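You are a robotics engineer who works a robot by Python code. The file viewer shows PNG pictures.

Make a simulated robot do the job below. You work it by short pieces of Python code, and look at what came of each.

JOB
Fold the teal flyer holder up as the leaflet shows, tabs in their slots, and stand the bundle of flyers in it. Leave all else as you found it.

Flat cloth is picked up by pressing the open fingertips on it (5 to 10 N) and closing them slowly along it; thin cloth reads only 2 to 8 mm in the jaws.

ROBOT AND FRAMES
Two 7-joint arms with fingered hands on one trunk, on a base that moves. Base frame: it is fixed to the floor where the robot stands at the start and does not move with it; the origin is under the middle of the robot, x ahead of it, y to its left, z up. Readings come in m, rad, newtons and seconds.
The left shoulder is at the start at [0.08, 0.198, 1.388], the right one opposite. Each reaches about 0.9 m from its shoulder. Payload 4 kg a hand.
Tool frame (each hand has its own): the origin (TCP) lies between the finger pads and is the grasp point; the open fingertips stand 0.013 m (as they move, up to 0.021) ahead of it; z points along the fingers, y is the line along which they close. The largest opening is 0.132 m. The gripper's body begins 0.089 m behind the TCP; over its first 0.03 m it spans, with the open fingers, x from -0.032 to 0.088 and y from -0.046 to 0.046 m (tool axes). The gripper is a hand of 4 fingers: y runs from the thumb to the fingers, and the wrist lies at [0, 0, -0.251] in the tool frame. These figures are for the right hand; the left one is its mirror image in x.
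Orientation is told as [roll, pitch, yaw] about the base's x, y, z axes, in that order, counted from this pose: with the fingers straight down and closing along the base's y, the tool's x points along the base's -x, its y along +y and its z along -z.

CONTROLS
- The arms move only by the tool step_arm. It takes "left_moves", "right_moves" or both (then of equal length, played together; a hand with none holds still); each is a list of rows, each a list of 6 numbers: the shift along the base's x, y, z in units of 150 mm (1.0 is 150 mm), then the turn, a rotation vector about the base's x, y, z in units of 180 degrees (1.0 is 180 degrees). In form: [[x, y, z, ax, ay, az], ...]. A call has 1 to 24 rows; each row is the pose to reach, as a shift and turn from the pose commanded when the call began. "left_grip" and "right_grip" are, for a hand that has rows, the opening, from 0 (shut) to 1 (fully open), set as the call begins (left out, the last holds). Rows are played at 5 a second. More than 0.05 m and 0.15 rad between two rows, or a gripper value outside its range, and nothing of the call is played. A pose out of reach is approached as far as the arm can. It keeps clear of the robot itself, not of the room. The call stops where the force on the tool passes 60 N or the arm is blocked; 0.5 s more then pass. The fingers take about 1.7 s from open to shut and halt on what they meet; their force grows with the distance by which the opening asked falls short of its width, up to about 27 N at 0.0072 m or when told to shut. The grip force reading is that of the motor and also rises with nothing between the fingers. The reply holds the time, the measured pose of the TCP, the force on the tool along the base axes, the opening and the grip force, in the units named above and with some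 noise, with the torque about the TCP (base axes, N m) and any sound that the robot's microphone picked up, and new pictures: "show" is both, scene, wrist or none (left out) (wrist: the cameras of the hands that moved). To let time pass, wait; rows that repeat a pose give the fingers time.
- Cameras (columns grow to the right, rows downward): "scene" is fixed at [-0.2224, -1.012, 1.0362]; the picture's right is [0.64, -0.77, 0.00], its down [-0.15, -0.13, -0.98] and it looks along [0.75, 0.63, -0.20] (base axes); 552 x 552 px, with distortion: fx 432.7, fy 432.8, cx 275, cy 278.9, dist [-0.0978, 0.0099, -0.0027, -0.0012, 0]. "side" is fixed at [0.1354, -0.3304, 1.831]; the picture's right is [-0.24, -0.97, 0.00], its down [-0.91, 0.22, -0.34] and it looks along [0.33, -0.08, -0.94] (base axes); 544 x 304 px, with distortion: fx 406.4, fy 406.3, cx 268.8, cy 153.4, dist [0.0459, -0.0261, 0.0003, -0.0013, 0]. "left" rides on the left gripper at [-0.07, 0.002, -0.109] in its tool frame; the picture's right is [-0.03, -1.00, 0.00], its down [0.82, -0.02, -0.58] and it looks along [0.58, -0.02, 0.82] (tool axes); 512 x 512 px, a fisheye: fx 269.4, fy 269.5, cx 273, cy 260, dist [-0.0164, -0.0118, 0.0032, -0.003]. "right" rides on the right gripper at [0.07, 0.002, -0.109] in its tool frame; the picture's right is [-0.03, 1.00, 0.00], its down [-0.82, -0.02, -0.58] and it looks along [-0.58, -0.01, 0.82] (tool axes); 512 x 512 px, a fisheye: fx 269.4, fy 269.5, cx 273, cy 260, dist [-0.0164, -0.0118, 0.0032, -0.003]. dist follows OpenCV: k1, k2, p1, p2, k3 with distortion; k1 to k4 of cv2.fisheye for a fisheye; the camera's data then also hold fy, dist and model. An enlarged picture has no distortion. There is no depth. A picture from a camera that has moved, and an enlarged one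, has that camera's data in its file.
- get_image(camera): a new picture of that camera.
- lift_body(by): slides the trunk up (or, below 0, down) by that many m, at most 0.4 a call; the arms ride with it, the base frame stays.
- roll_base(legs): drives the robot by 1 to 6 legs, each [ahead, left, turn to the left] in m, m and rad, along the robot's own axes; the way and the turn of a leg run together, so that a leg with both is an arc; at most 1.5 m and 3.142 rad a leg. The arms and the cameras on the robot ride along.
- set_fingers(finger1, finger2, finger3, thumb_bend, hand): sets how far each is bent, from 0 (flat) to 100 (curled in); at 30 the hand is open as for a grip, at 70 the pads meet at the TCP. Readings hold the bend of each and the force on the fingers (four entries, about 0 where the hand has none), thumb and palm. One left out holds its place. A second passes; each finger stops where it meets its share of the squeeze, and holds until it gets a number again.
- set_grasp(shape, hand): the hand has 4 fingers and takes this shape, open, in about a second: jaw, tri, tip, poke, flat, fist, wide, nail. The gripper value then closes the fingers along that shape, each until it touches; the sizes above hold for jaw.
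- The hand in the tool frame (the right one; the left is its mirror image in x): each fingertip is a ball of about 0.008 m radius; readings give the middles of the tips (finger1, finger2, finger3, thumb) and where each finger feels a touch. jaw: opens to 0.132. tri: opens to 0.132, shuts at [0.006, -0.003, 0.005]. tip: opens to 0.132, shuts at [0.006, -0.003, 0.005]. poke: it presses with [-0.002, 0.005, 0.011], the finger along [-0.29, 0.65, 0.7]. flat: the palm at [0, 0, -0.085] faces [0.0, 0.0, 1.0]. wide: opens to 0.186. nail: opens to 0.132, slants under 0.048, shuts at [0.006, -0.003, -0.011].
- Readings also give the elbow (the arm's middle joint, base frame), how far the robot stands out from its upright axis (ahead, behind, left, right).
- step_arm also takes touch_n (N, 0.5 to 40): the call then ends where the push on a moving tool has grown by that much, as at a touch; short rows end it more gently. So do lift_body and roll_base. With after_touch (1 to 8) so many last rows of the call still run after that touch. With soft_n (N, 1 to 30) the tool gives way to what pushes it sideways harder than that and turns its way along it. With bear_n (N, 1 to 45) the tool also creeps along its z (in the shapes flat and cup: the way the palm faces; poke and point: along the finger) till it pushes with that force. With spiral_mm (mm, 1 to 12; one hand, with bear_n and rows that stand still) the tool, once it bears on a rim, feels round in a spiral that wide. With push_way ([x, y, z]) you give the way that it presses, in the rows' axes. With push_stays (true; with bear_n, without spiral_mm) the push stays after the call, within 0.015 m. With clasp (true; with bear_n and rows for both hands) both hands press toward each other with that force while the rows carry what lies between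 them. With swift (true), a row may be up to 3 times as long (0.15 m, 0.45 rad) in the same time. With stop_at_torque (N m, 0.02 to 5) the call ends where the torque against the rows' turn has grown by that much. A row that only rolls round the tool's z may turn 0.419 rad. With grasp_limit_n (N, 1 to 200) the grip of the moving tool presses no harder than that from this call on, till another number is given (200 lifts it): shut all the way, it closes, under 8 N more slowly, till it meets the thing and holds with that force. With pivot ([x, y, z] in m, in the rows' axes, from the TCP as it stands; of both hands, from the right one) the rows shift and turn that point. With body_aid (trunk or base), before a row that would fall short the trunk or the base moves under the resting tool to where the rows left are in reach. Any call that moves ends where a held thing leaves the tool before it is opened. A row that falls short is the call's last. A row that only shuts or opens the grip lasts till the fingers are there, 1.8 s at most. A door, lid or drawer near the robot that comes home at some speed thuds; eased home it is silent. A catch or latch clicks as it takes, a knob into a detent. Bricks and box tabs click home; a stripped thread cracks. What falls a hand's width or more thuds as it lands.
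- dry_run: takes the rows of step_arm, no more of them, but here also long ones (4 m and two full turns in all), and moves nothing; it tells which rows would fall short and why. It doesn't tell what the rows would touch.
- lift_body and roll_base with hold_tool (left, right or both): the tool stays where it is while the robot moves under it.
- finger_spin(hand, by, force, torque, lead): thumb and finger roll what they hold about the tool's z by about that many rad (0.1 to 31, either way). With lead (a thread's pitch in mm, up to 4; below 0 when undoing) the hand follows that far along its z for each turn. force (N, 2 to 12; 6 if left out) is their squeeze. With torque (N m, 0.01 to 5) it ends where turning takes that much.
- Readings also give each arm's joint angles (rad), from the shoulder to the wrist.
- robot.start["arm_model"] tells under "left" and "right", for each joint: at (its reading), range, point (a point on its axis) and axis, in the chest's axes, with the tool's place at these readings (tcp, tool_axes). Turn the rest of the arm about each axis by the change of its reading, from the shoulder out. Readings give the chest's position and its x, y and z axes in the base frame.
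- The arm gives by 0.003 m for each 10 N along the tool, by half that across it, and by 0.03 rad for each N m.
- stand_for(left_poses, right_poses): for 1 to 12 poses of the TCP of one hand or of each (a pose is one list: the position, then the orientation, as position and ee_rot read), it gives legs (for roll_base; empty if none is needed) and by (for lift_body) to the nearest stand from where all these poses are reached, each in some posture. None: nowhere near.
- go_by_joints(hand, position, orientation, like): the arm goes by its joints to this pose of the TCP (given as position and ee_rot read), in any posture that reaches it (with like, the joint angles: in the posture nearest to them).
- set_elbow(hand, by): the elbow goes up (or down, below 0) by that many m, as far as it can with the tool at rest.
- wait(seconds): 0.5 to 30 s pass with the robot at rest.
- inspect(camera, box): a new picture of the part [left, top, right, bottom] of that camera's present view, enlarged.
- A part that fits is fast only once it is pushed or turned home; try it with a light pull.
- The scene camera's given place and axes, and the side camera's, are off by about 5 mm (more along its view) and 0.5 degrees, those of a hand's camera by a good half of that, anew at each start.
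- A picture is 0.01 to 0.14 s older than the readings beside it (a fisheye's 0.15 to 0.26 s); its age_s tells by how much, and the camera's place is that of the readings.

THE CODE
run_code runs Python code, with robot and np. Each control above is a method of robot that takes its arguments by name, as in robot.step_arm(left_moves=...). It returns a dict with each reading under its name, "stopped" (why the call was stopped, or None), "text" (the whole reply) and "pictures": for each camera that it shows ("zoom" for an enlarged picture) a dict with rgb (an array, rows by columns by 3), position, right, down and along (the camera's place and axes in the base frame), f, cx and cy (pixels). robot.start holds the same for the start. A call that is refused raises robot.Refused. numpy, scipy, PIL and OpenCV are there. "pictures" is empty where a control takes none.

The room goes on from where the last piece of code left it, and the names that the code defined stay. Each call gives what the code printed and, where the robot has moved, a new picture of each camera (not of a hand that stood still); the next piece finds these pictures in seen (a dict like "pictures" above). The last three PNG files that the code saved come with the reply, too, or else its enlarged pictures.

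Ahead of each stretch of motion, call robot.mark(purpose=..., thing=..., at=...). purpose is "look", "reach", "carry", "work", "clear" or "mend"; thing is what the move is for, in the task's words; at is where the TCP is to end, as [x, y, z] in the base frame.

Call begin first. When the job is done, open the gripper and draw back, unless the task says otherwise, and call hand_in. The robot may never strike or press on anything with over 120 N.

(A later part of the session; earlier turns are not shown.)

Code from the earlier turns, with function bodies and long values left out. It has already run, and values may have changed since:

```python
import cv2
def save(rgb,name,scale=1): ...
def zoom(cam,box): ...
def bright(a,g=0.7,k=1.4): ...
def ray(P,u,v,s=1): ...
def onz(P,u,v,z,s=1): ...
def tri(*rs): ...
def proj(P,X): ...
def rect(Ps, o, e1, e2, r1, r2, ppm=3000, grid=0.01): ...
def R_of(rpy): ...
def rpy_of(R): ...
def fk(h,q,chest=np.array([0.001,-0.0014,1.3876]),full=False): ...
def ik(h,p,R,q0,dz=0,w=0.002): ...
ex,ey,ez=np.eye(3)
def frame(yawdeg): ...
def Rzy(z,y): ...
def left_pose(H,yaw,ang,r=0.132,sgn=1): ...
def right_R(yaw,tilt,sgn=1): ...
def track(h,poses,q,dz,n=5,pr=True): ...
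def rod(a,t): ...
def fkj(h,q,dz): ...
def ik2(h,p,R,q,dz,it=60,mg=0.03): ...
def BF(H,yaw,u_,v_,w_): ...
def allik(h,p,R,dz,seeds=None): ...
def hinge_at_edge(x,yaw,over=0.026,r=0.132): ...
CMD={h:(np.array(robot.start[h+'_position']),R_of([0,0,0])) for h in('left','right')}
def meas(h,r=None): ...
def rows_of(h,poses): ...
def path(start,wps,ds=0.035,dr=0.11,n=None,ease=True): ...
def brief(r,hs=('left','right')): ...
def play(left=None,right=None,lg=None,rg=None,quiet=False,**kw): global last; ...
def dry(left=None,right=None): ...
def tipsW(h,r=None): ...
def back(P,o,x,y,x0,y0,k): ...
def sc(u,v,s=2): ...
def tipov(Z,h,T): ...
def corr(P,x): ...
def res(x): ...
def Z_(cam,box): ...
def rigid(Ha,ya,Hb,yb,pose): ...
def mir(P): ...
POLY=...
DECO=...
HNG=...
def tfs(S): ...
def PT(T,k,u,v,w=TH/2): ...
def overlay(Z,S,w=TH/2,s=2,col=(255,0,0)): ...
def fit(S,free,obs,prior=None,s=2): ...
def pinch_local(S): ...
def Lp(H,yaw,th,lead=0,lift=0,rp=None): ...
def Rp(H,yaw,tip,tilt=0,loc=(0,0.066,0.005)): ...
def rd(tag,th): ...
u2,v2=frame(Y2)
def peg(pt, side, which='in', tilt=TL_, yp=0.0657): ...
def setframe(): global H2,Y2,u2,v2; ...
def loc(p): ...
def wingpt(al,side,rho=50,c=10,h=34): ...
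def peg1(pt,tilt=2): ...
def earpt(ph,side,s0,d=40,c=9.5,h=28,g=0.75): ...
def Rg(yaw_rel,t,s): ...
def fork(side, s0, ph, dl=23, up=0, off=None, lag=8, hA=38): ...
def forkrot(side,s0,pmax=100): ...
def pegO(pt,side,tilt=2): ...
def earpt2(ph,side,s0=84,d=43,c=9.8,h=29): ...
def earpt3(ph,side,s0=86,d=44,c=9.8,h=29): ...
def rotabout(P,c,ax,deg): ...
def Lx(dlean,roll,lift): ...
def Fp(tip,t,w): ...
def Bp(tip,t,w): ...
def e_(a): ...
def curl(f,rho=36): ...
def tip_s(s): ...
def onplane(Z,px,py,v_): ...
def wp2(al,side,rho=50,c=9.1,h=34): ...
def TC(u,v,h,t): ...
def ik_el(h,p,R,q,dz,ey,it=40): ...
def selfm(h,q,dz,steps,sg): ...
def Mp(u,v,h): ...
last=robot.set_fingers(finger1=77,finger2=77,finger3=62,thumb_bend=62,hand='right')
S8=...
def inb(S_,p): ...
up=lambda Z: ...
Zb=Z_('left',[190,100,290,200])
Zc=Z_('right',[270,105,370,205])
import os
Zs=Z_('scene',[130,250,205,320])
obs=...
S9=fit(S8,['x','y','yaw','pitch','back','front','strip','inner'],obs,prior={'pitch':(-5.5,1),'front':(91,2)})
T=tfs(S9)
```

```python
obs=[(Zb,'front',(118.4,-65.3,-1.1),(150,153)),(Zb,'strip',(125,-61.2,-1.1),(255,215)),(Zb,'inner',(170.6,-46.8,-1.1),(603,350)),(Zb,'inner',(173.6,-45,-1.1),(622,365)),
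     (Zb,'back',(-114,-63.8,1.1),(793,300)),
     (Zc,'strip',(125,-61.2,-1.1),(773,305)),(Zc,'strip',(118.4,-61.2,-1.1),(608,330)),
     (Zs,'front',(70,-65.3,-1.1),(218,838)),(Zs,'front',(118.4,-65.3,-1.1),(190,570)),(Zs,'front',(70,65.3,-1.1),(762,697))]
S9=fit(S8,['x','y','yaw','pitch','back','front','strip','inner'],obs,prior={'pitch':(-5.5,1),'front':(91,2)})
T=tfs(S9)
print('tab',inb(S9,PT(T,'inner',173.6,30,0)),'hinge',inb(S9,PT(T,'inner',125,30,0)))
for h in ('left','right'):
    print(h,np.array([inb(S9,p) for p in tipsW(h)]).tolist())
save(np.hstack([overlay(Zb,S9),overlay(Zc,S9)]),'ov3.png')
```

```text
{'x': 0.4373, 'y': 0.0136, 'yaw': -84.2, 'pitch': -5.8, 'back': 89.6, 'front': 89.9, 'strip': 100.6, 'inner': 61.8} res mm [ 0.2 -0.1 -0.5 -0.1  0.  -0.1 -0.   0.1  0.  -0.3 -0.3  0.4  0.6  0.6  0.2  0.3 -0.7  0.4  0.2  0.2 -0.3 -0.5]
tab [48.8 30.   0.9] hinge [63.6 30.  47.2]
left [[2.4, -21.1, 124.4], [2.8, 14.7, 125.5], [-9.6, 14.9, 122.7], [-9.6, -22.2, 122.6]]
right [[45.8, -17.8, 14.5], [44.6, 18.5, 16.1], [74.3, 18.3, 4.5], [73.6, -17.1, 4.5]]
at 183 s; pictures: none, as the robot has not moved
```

View /workdir/runs/start0/ov3.png

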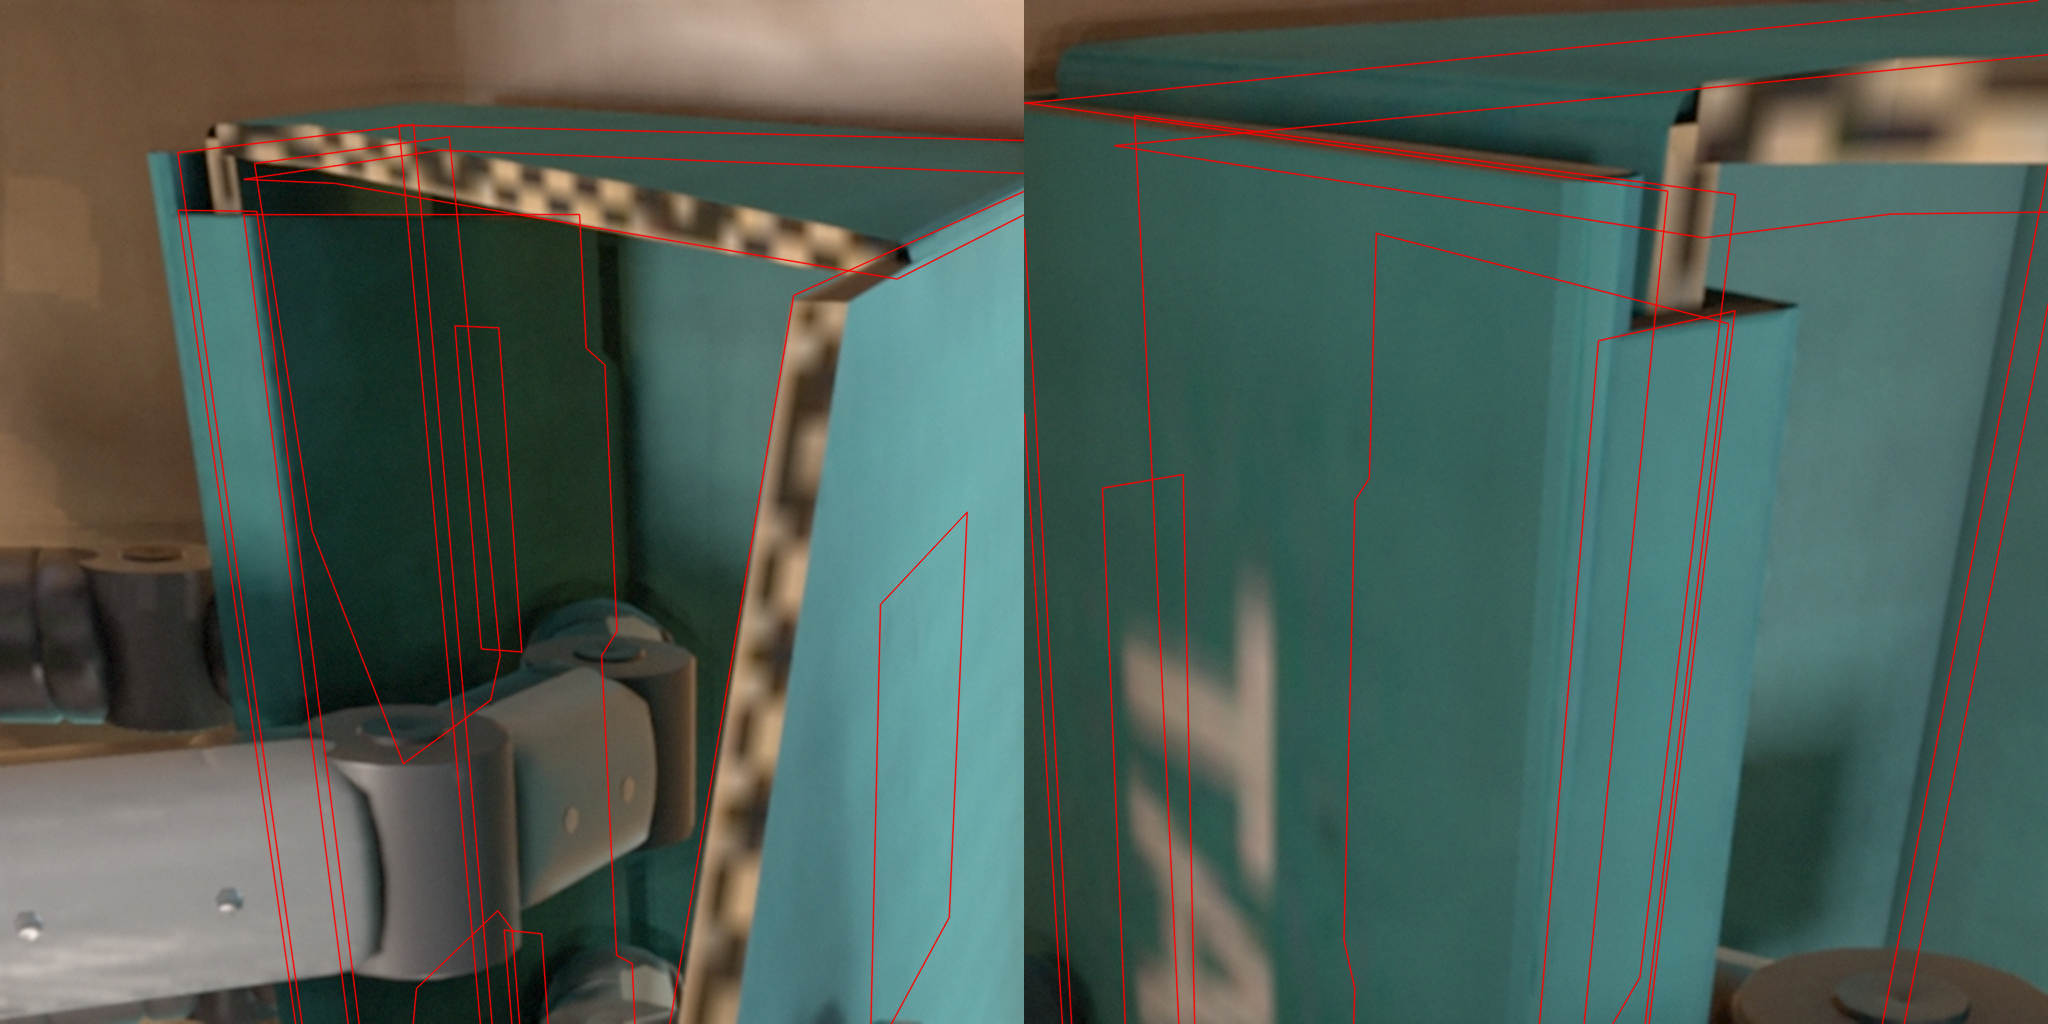

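```python
S=dict(S9); S['pitch']=0; setframe()
Lc,Rc=CMD['left'],CMD['right']
robot.mark(purpose='mend',thing='flyer holder: ease the load on the inner wall',at=[float(x) for x in Rc[0]])
L1=(Lc[0]+u2*0.010+np.array([0.001,0,0]),Lc[1]); R1=(Rc[0]+np.array([-0.002,0.002,0.009]),Rc[1])
r=play(left=path(Lc,[L1],n=3),right=path(Rc,[R1],n=3))
print([np.round(loc(p),1).tolist() for p in tipsW('right')],[np.round(loc(p),1).tolist() for p in tipsW('left')])
```

```text
OFF left [-0.002   0.0055  0.0019]
OFF right [ 0.0007 -0.0014 -0.0073]
t 184.4 stopped: None
  left [0.4321 0.0261 0.8709] rot [ 0.332  0.01  -3.063] F [-3.0, -1.6, 6.3] T [0.12, 0.01, -0.07] w 0.0001 ff [27.8, 27.3, 25.1, 0.1, 28.1, 0.1] q [-0.26 -0.51  1.23  1.17  1.08 -2.18 -0.39]
  right [ 0.4428 -0.0534  0.7585] rot [ 0.347 -0.011  0.066] F [3.4, 3.4, 5.7] T [0.0, 0.11, 0.04] w 0.0222 ff [23.5, 23.5, 27.7, 0.0, 21.4, 0.0] q [-0.16 -0.32  0.85  1.1   0.97 -1.94 -0.84]
  > left_touch: [[-0.0177, 0.0017, 0.0037], [0.0183, 0.0006, 0.004], [0.0174, -0.0018, 0.005], [-0.019, -0.0028, 0.0053]]
  > right_touch: [[0.0182, 0.0192, 0.003], [-0.0177, 0.0185, 0.0034], [-0.0192, -0.0033, 0.0058], [0.0182, -0.0033, 0.0035]]
  > left joints allow a turn about the tool's z of: [2.967, -3.491]
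  > right joints allow a turn about the tool's z of: [4.014, -2.269]
  > stops so far: 2
[[43.7, -18.9, 20.8], [44.2, 18.0, 20.9], [74.1, 16.5, 12.1], [72.7, -19.1, 12.4]] [[-6.0, -21.6, 125.9], [-6.1, 13.8, 125.8], [-17.6, 14.5, 123.0], [-17.7, -22.6, 123.0]]
at 184 s; pictures: scene, left, side
```

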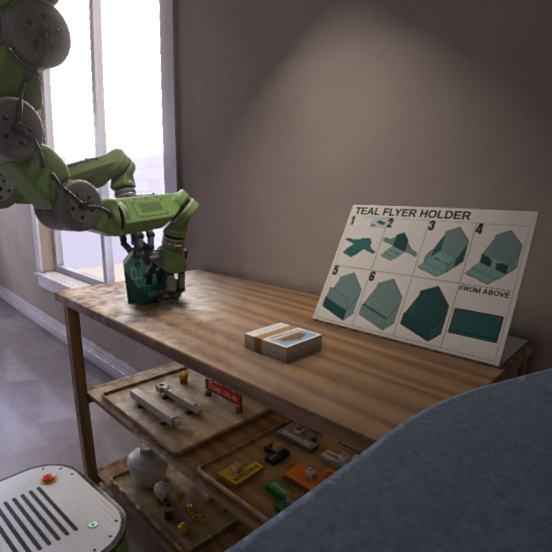

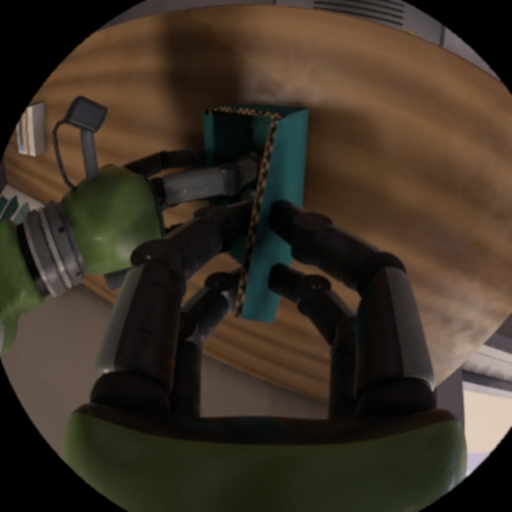

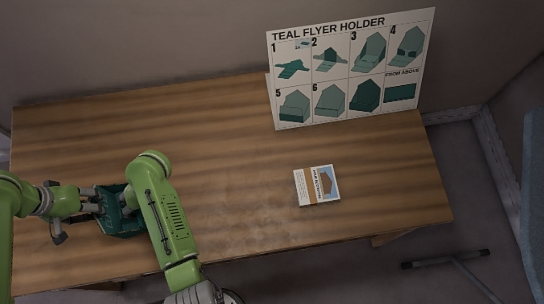

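```python
Lc=CMD['left']
wdir=ez*np.cos(np.radians(6))-u2*np.sin(np.radians(6))
La=(Lc[0]+wdir*0.06,Lc[1]); Lb=(Lc[0]+wdir*0.085-u2*0.03,Lc[1]); Lr=(np.array([0.40,0.20,0.985]),Lc[1])
pl=[Lc]+path(Lc,[La,Lb,Lr],ds=0.035)
print(dry(left=pl))
Rn=Bp((41,0,11.5),-3,25)
print(dry(right=path(CMD['right'],[Rn])))
print(loc(Rn[0]),loc(CMD['right'][0]))
```

```text
left hand would fall short: row 9, 10 (row 9: the arm would meet the robot's body; short by 0.024 m and 0.0 rad; the last pose is in reach with the trunk moved by 0.05 m; with body_aid the robot looks for a place from which the rows are in reach)
left fingertips at the last pose, as now bent (base frame): [[0.385, 0.191, 0.978], [0.421, 0.195, 0.978], [0.42, 0.207, 0.975], [0.383, 0.203, 0.975]]
None
every row is in reach
right fingertips at the last pose, as now bent (base frame): [[0.421, -0.029, 0.75], [0.457, -0.025, 0.75], [0.46, -0.055, 0.754], [0.424, -0.059, 0.755]]
None
[61.2102 -0.     17.566 ] [67.2134 -1.2787 16.3912]
at 184 s; pictures: scene, side
```

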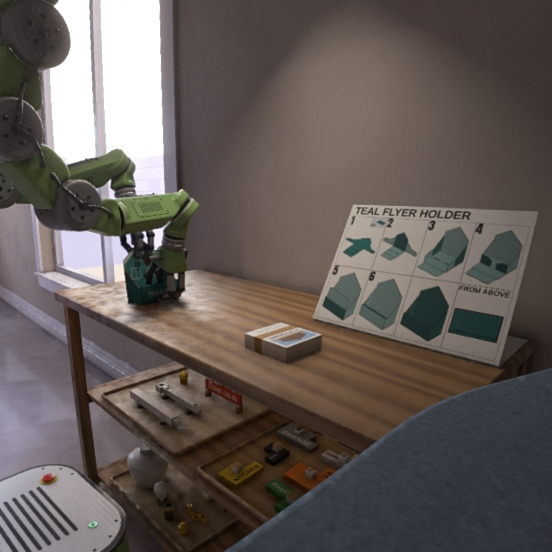

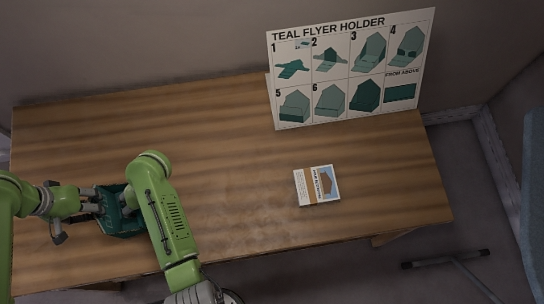

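```python
La=(Lc[0]+wdir*0.055,Lc[1]); Lb=(Lc[0]+wdir*0.068-u2*0.03+np.array([0.01,0,0]),Lc[1]); Lr=(np.array([0.46,0.19,0.935]),Lc[1])
pl=[Lc]+path(Lc,[La,Lb,Lr],ds=0.035)
t=robot.dry_run(left_moves=rows_of('left',pl))['text']; print(t)
if 'every row is in reach' in t:
    robot.mark(purpose='clear',thing='flyer holder roof',at=[float(x) for x in Lr[0]])
    r=play(left=pl,lg=0.25)
    brief(r,['right'])
    Za=Z_('scene',[115,235,205,325]); Zc=Z_('right',[200,110,380,330])
```

```text
every row is in reach
left fingertips at the last pose, as now bent (base frame): [[0.445, 0.181, 0.928], [0.481, 0.185, 0.928], [0.48, 0.197, 0.925], [0.443, 0.193, 0.925]]
OFF left [ 0.001   0.0009 -0.0049]
t 189.7 stopped: None
  left [0.461  0.1909 0.9301] rot [ 0.333  0.012 -3.069] F [0.6, 0.4, 0.3] T [0.0, 0.01, -0.03] w 0.0321 ff [0.1, 0.1, 0.0, 0.1, 0.0, 0.0] q [ 0.2  -0.48  1.48  0.96  1.4  -2.57 -0.52]
  > right_touch: [[0.0183, 0.0105, 0.0016], [-0.0194, 0.0106, 0.0028], [-0.018, 0.0009, 0.0028], [0.0177, 0.0, 0.0009]]
  > left joints allow a turn about the tool's z of: [2.793, -3.665]
  > heard: click, click
  > stops so far: 2
t 189.7 stopped: None
  right [ 0.4398 -0.0547  0.7543] rot [ 0.339 -0.009  0.065] F [-0.6, -0.4, -0.9] T [0.0, 0.02, -0.01] w 0.0178 ff [16.0, 17.1, 17.3, 0.1, 15.8, 0.0] q [-0.16 -0.33  0.84  1.11  0.96 -1.93 -0.84]
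  > right_touch: [[0.0183, 0.0105, 0.0016], [-0.0194, 0.0106, 0.0028], [-0.018, 0.0009, 0.0028], [0.0177, 0.0, 0.0009]]
  > left joints allow a turn about the tool's z of: [2.793, -3.665]
  > heard: click, click
  > stops so far: 2
at 190 s; pictures: scene, right, left, side, 361_zoom.png, 362_zoom.png
```

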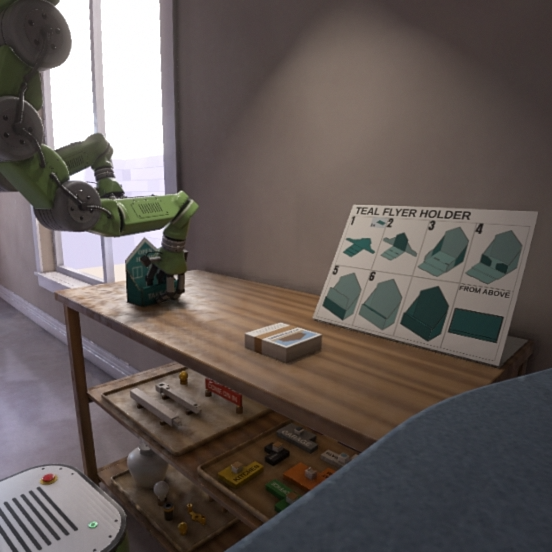

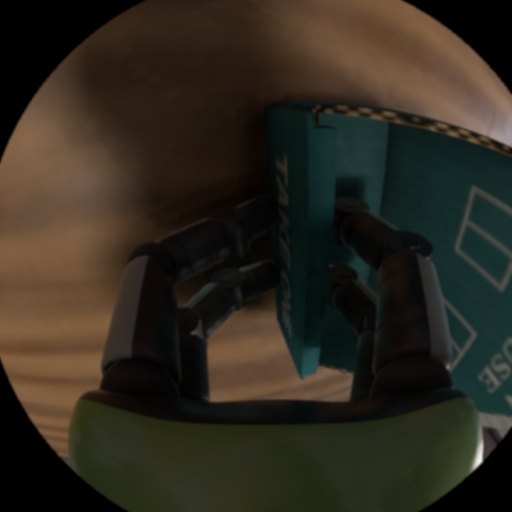

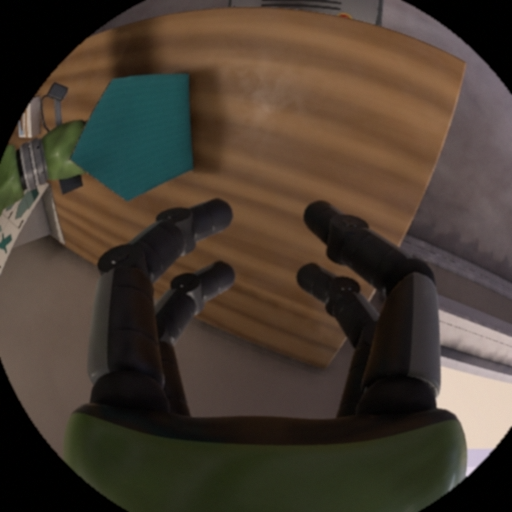

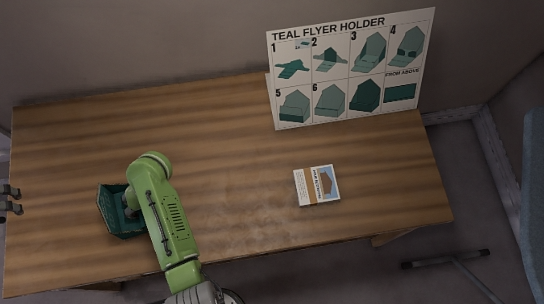

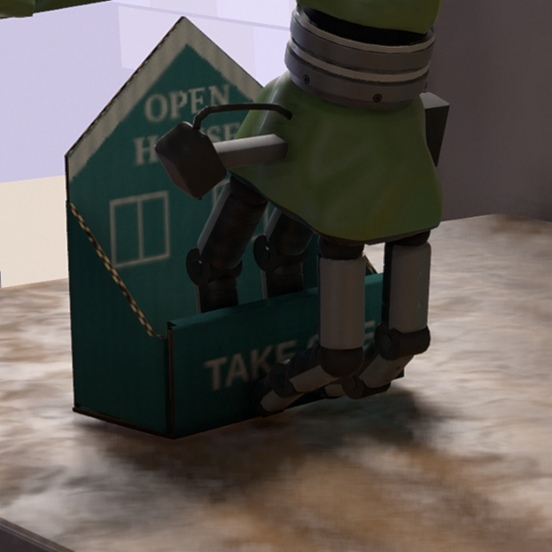

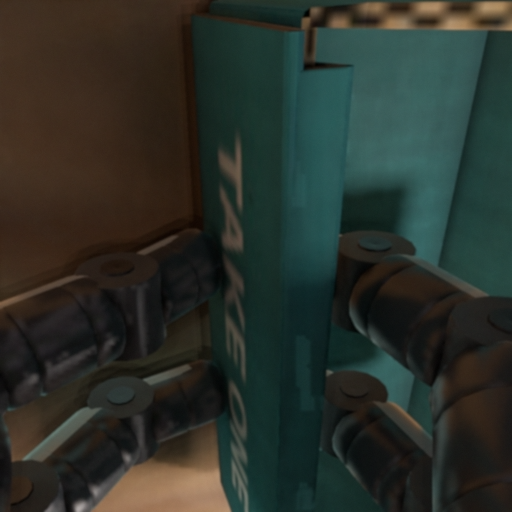

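```python
CMD['right']=meas('right')
print([np.round(loc(p),1).tolist() for p in tipsW('right')]); print(last['right_bend'],last['right_fingertips'])
Zs=Z_('scene',[120,232,200,312]); Zc=Z_('right',[255,85,405,235]); Zd=Z_('side',[85,165,175,255]); Zl=Z_('left',[60,60,210,210])
save(np.hstack([up(Zs)[:1024],up(Zc)]),'v1.png'); save(np.hstack([cv2.resize(up(Zd),(1024,1024)),up(Zl)]),'v2.png'); print(up(Zd).shape,up(Zs).shape)
```

```text
[[52.2, -22.0, 13.9], [53.6, 14.4, 15.2], [72.3, 14.0, 11.0], [70.6, -22.6, 10.3]]
[67.0, 67.0, 73.0, 68.0] [[0.0182, 0.0151, 0.0033], [-0.0183, 0.0153, 0.0024], [-0.0185, -0.0037, 0.0001], [0.0181, -0.0034, 0.0006]]
(614, 1088, 3) (1104, 1104, 3)
at 190 s; pictures: none, as the robot has not moved
```

View /workdir/runs/start0/v1.png

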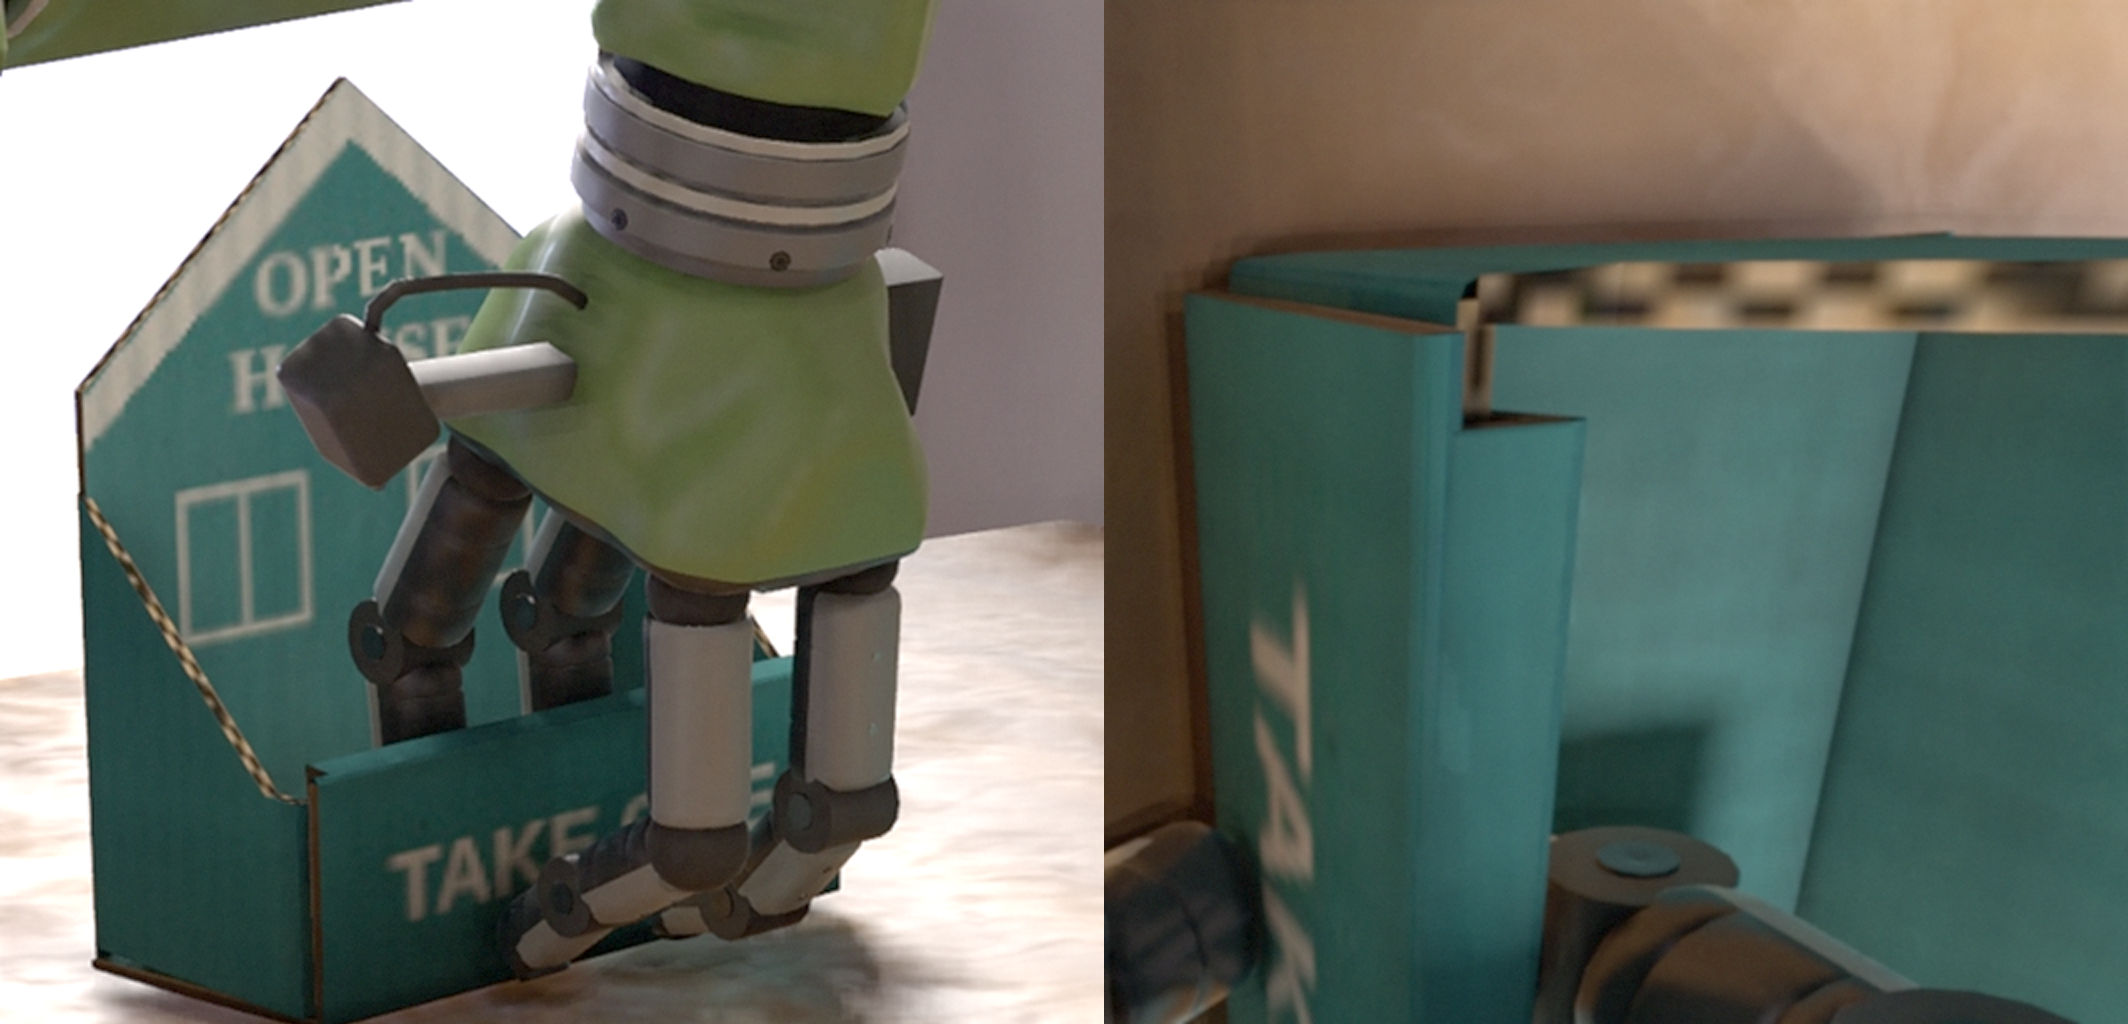

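View /workdir/runs/start0/v2.png

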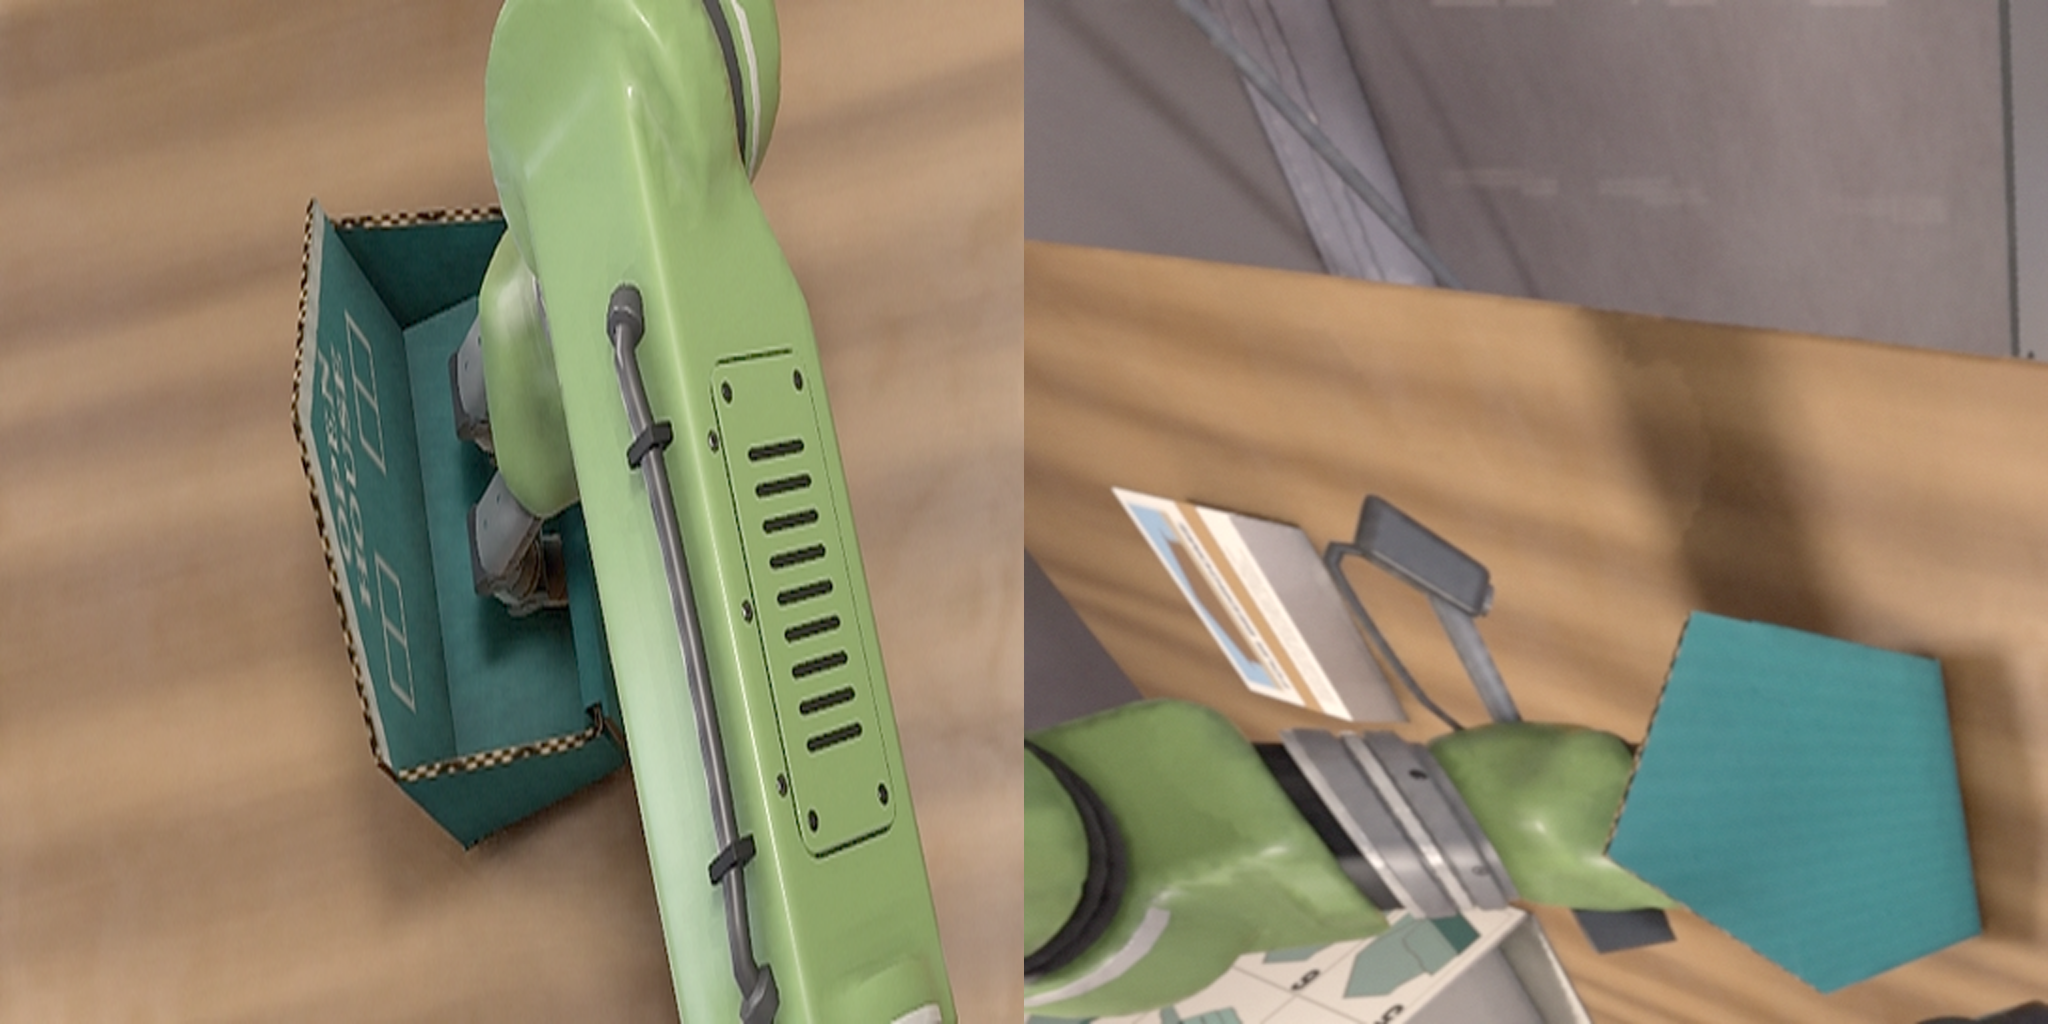

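```python
S0=dict(S9); S0.update(pitch=0,strip=90,inner=90,front=90)
obs=[(Zs,'back',(-168.8,0,1.1),(345,78)),(Zs,'back',(-114,-63.8,-1.1),(77,392)),(Zs,'base',(0,-65.3,-1.1),(95,967)),(Zs,'front',(70,65.3,-1.1),(840,888)),(Zs,'front',(70,-65.3,-1.1),(321,1022)),
 (Zc,'strip',(125,-61.2,-1.1),(470,420)),(Zc,'front',(70,-65.3,-1.1),(82,295)),(Zc,'front',(118.4,-65.3,-1.1),(312,335)),
 (Zl,'back',(-114,-63.8,-1.1),(668,611)),(Zl,'back',(-168.8,0,-1.1),(581,857)),(Zl,'base',(-1,-65.3,-1.1),(916,660)),(Zl,'base',(-1,65.3,-1.1),(959,931)),(Zl,'back',(-114,63.8,-1.1),(802,994))]
S10=fit(S0,['x','y','z','yaw','pitch','roll','back','front'],obs)
T=tfs(S10)
for pt in [(0,-65),(0,65),(70,-65),(70,65)]: print(pt,np.round(loc(PT(T,'base',*pt,0)),1))
print(np.array([inb(S10,p) for p in tipsW('right')]).tolist())
save(np.hstack([overlay(Zs,S10)[:1024],overlay(Zc,S10)]),'v1.png')
```

```text
{'x': 0.4345, 'y': 0.0149, 'z': 0.7464, 'yaw': -85.1, 'pitch': 1.0, 'roll': 0.3, 'back': 92.5, 'front': 85.3} res mm [ 0.4  0.9 -0.6  0.2 -0.8  0.1 -0.  -0.1  0.2  0.5 -0.1  0.5  0.9 -0.4  0.2  0.4 -0.1  0.1  0.6 -0.2 -1.1 -1.  -0.6  1.9 -0.2 -0.2]
(0, -65) [ -2.6 -67.6   3.9]
(0, 65) [-0.6 62.3  4.7]
(70, -65) [ 67.4 -68.7   2.7]
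(70, 65) [69.4 61.3  3.5]
[[53.9, -18.5, 10.7], [54.8, 18.0, 11.7], [73.5, 17.8, 7.9], [72.3, -18.8, 7.4]]
at 190 s; pictures: none, as the robot has not moved
```

View /workdir/runs/start0/v1.png

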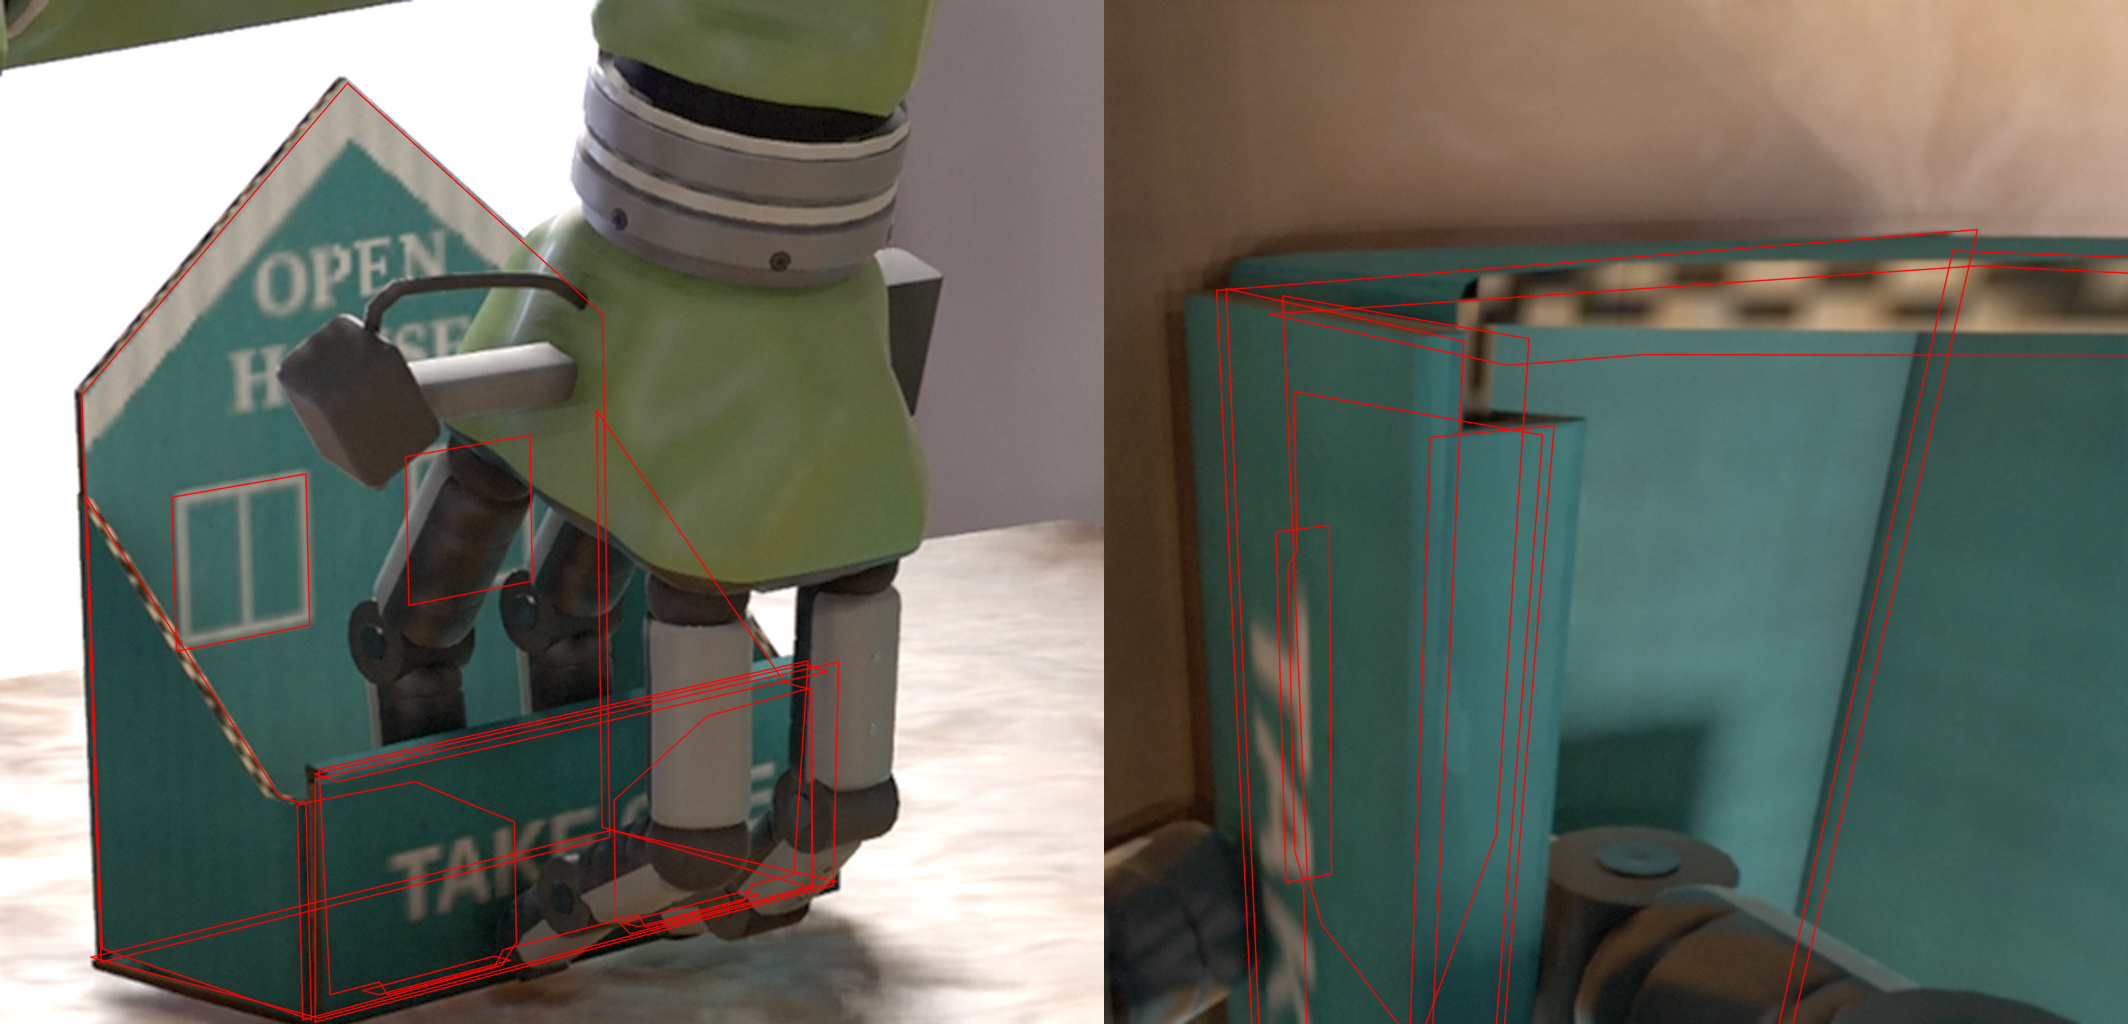

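```python
print([j['range'] for j in robot.start['arm_model']['right']['joints']] if 'joints' in robot.start['arm_model']['right'] else robot.start['arm_model']['right'])
Zb1=Z_('side',[285,155,350,215]); Zb2=Z_('scene',[238,295,328,385])
save(up(Zb1),'v1.png'); save(up(Zb2),'v2.png')
```

```text
{'at': [1.25, -0.79116, 1.28997, 1.43292, 2.15286, 2.50559, -0.66794], 'range': [[-1.8675, 1.8675], [-1.15192, 2.16421], [-0.45379, 1.65806], [0.03491, 2.56563], [-2.86234, 2.86234], [-2.86234, 2.86234], [-3.00197, 3.00197]], 'point': [[0.0791, -0.1971, 0.1003], [0.0791, -0.1971, 0.0002], [0.0415, -0.0838, -0.1179], [0.0769, -0.1901, -0.2481], [0.1097, -0.2889, -0.2472], [0.1709, -0.4731, -0.1739], [0.171, -0.4731, -0.2439]], 'axis': [[0.0006, -0.0003, -1.0], [-0.949, -0.3153, -0.0005], [-0.949, -0.3153, -0.0005], [-0.949, -0.3153, -0.0005], [0.2948, -0.8877, 0.3536], [0.6802, -0.5365, -0.4995], [0.0007, -0.0004, -1.0]], 'slides': [False, False, False, False, False, False, False], 'tcp': [0.1711, -0.4732, -0.4252], 'tool_axes': [[-1.0, -0.0001, -0.0007], [-0.0001, 1.0, -0.0004], [0.0007, -0.0004, -1.0]]}
at 190 s; pictures: v1.png, v2.png
```

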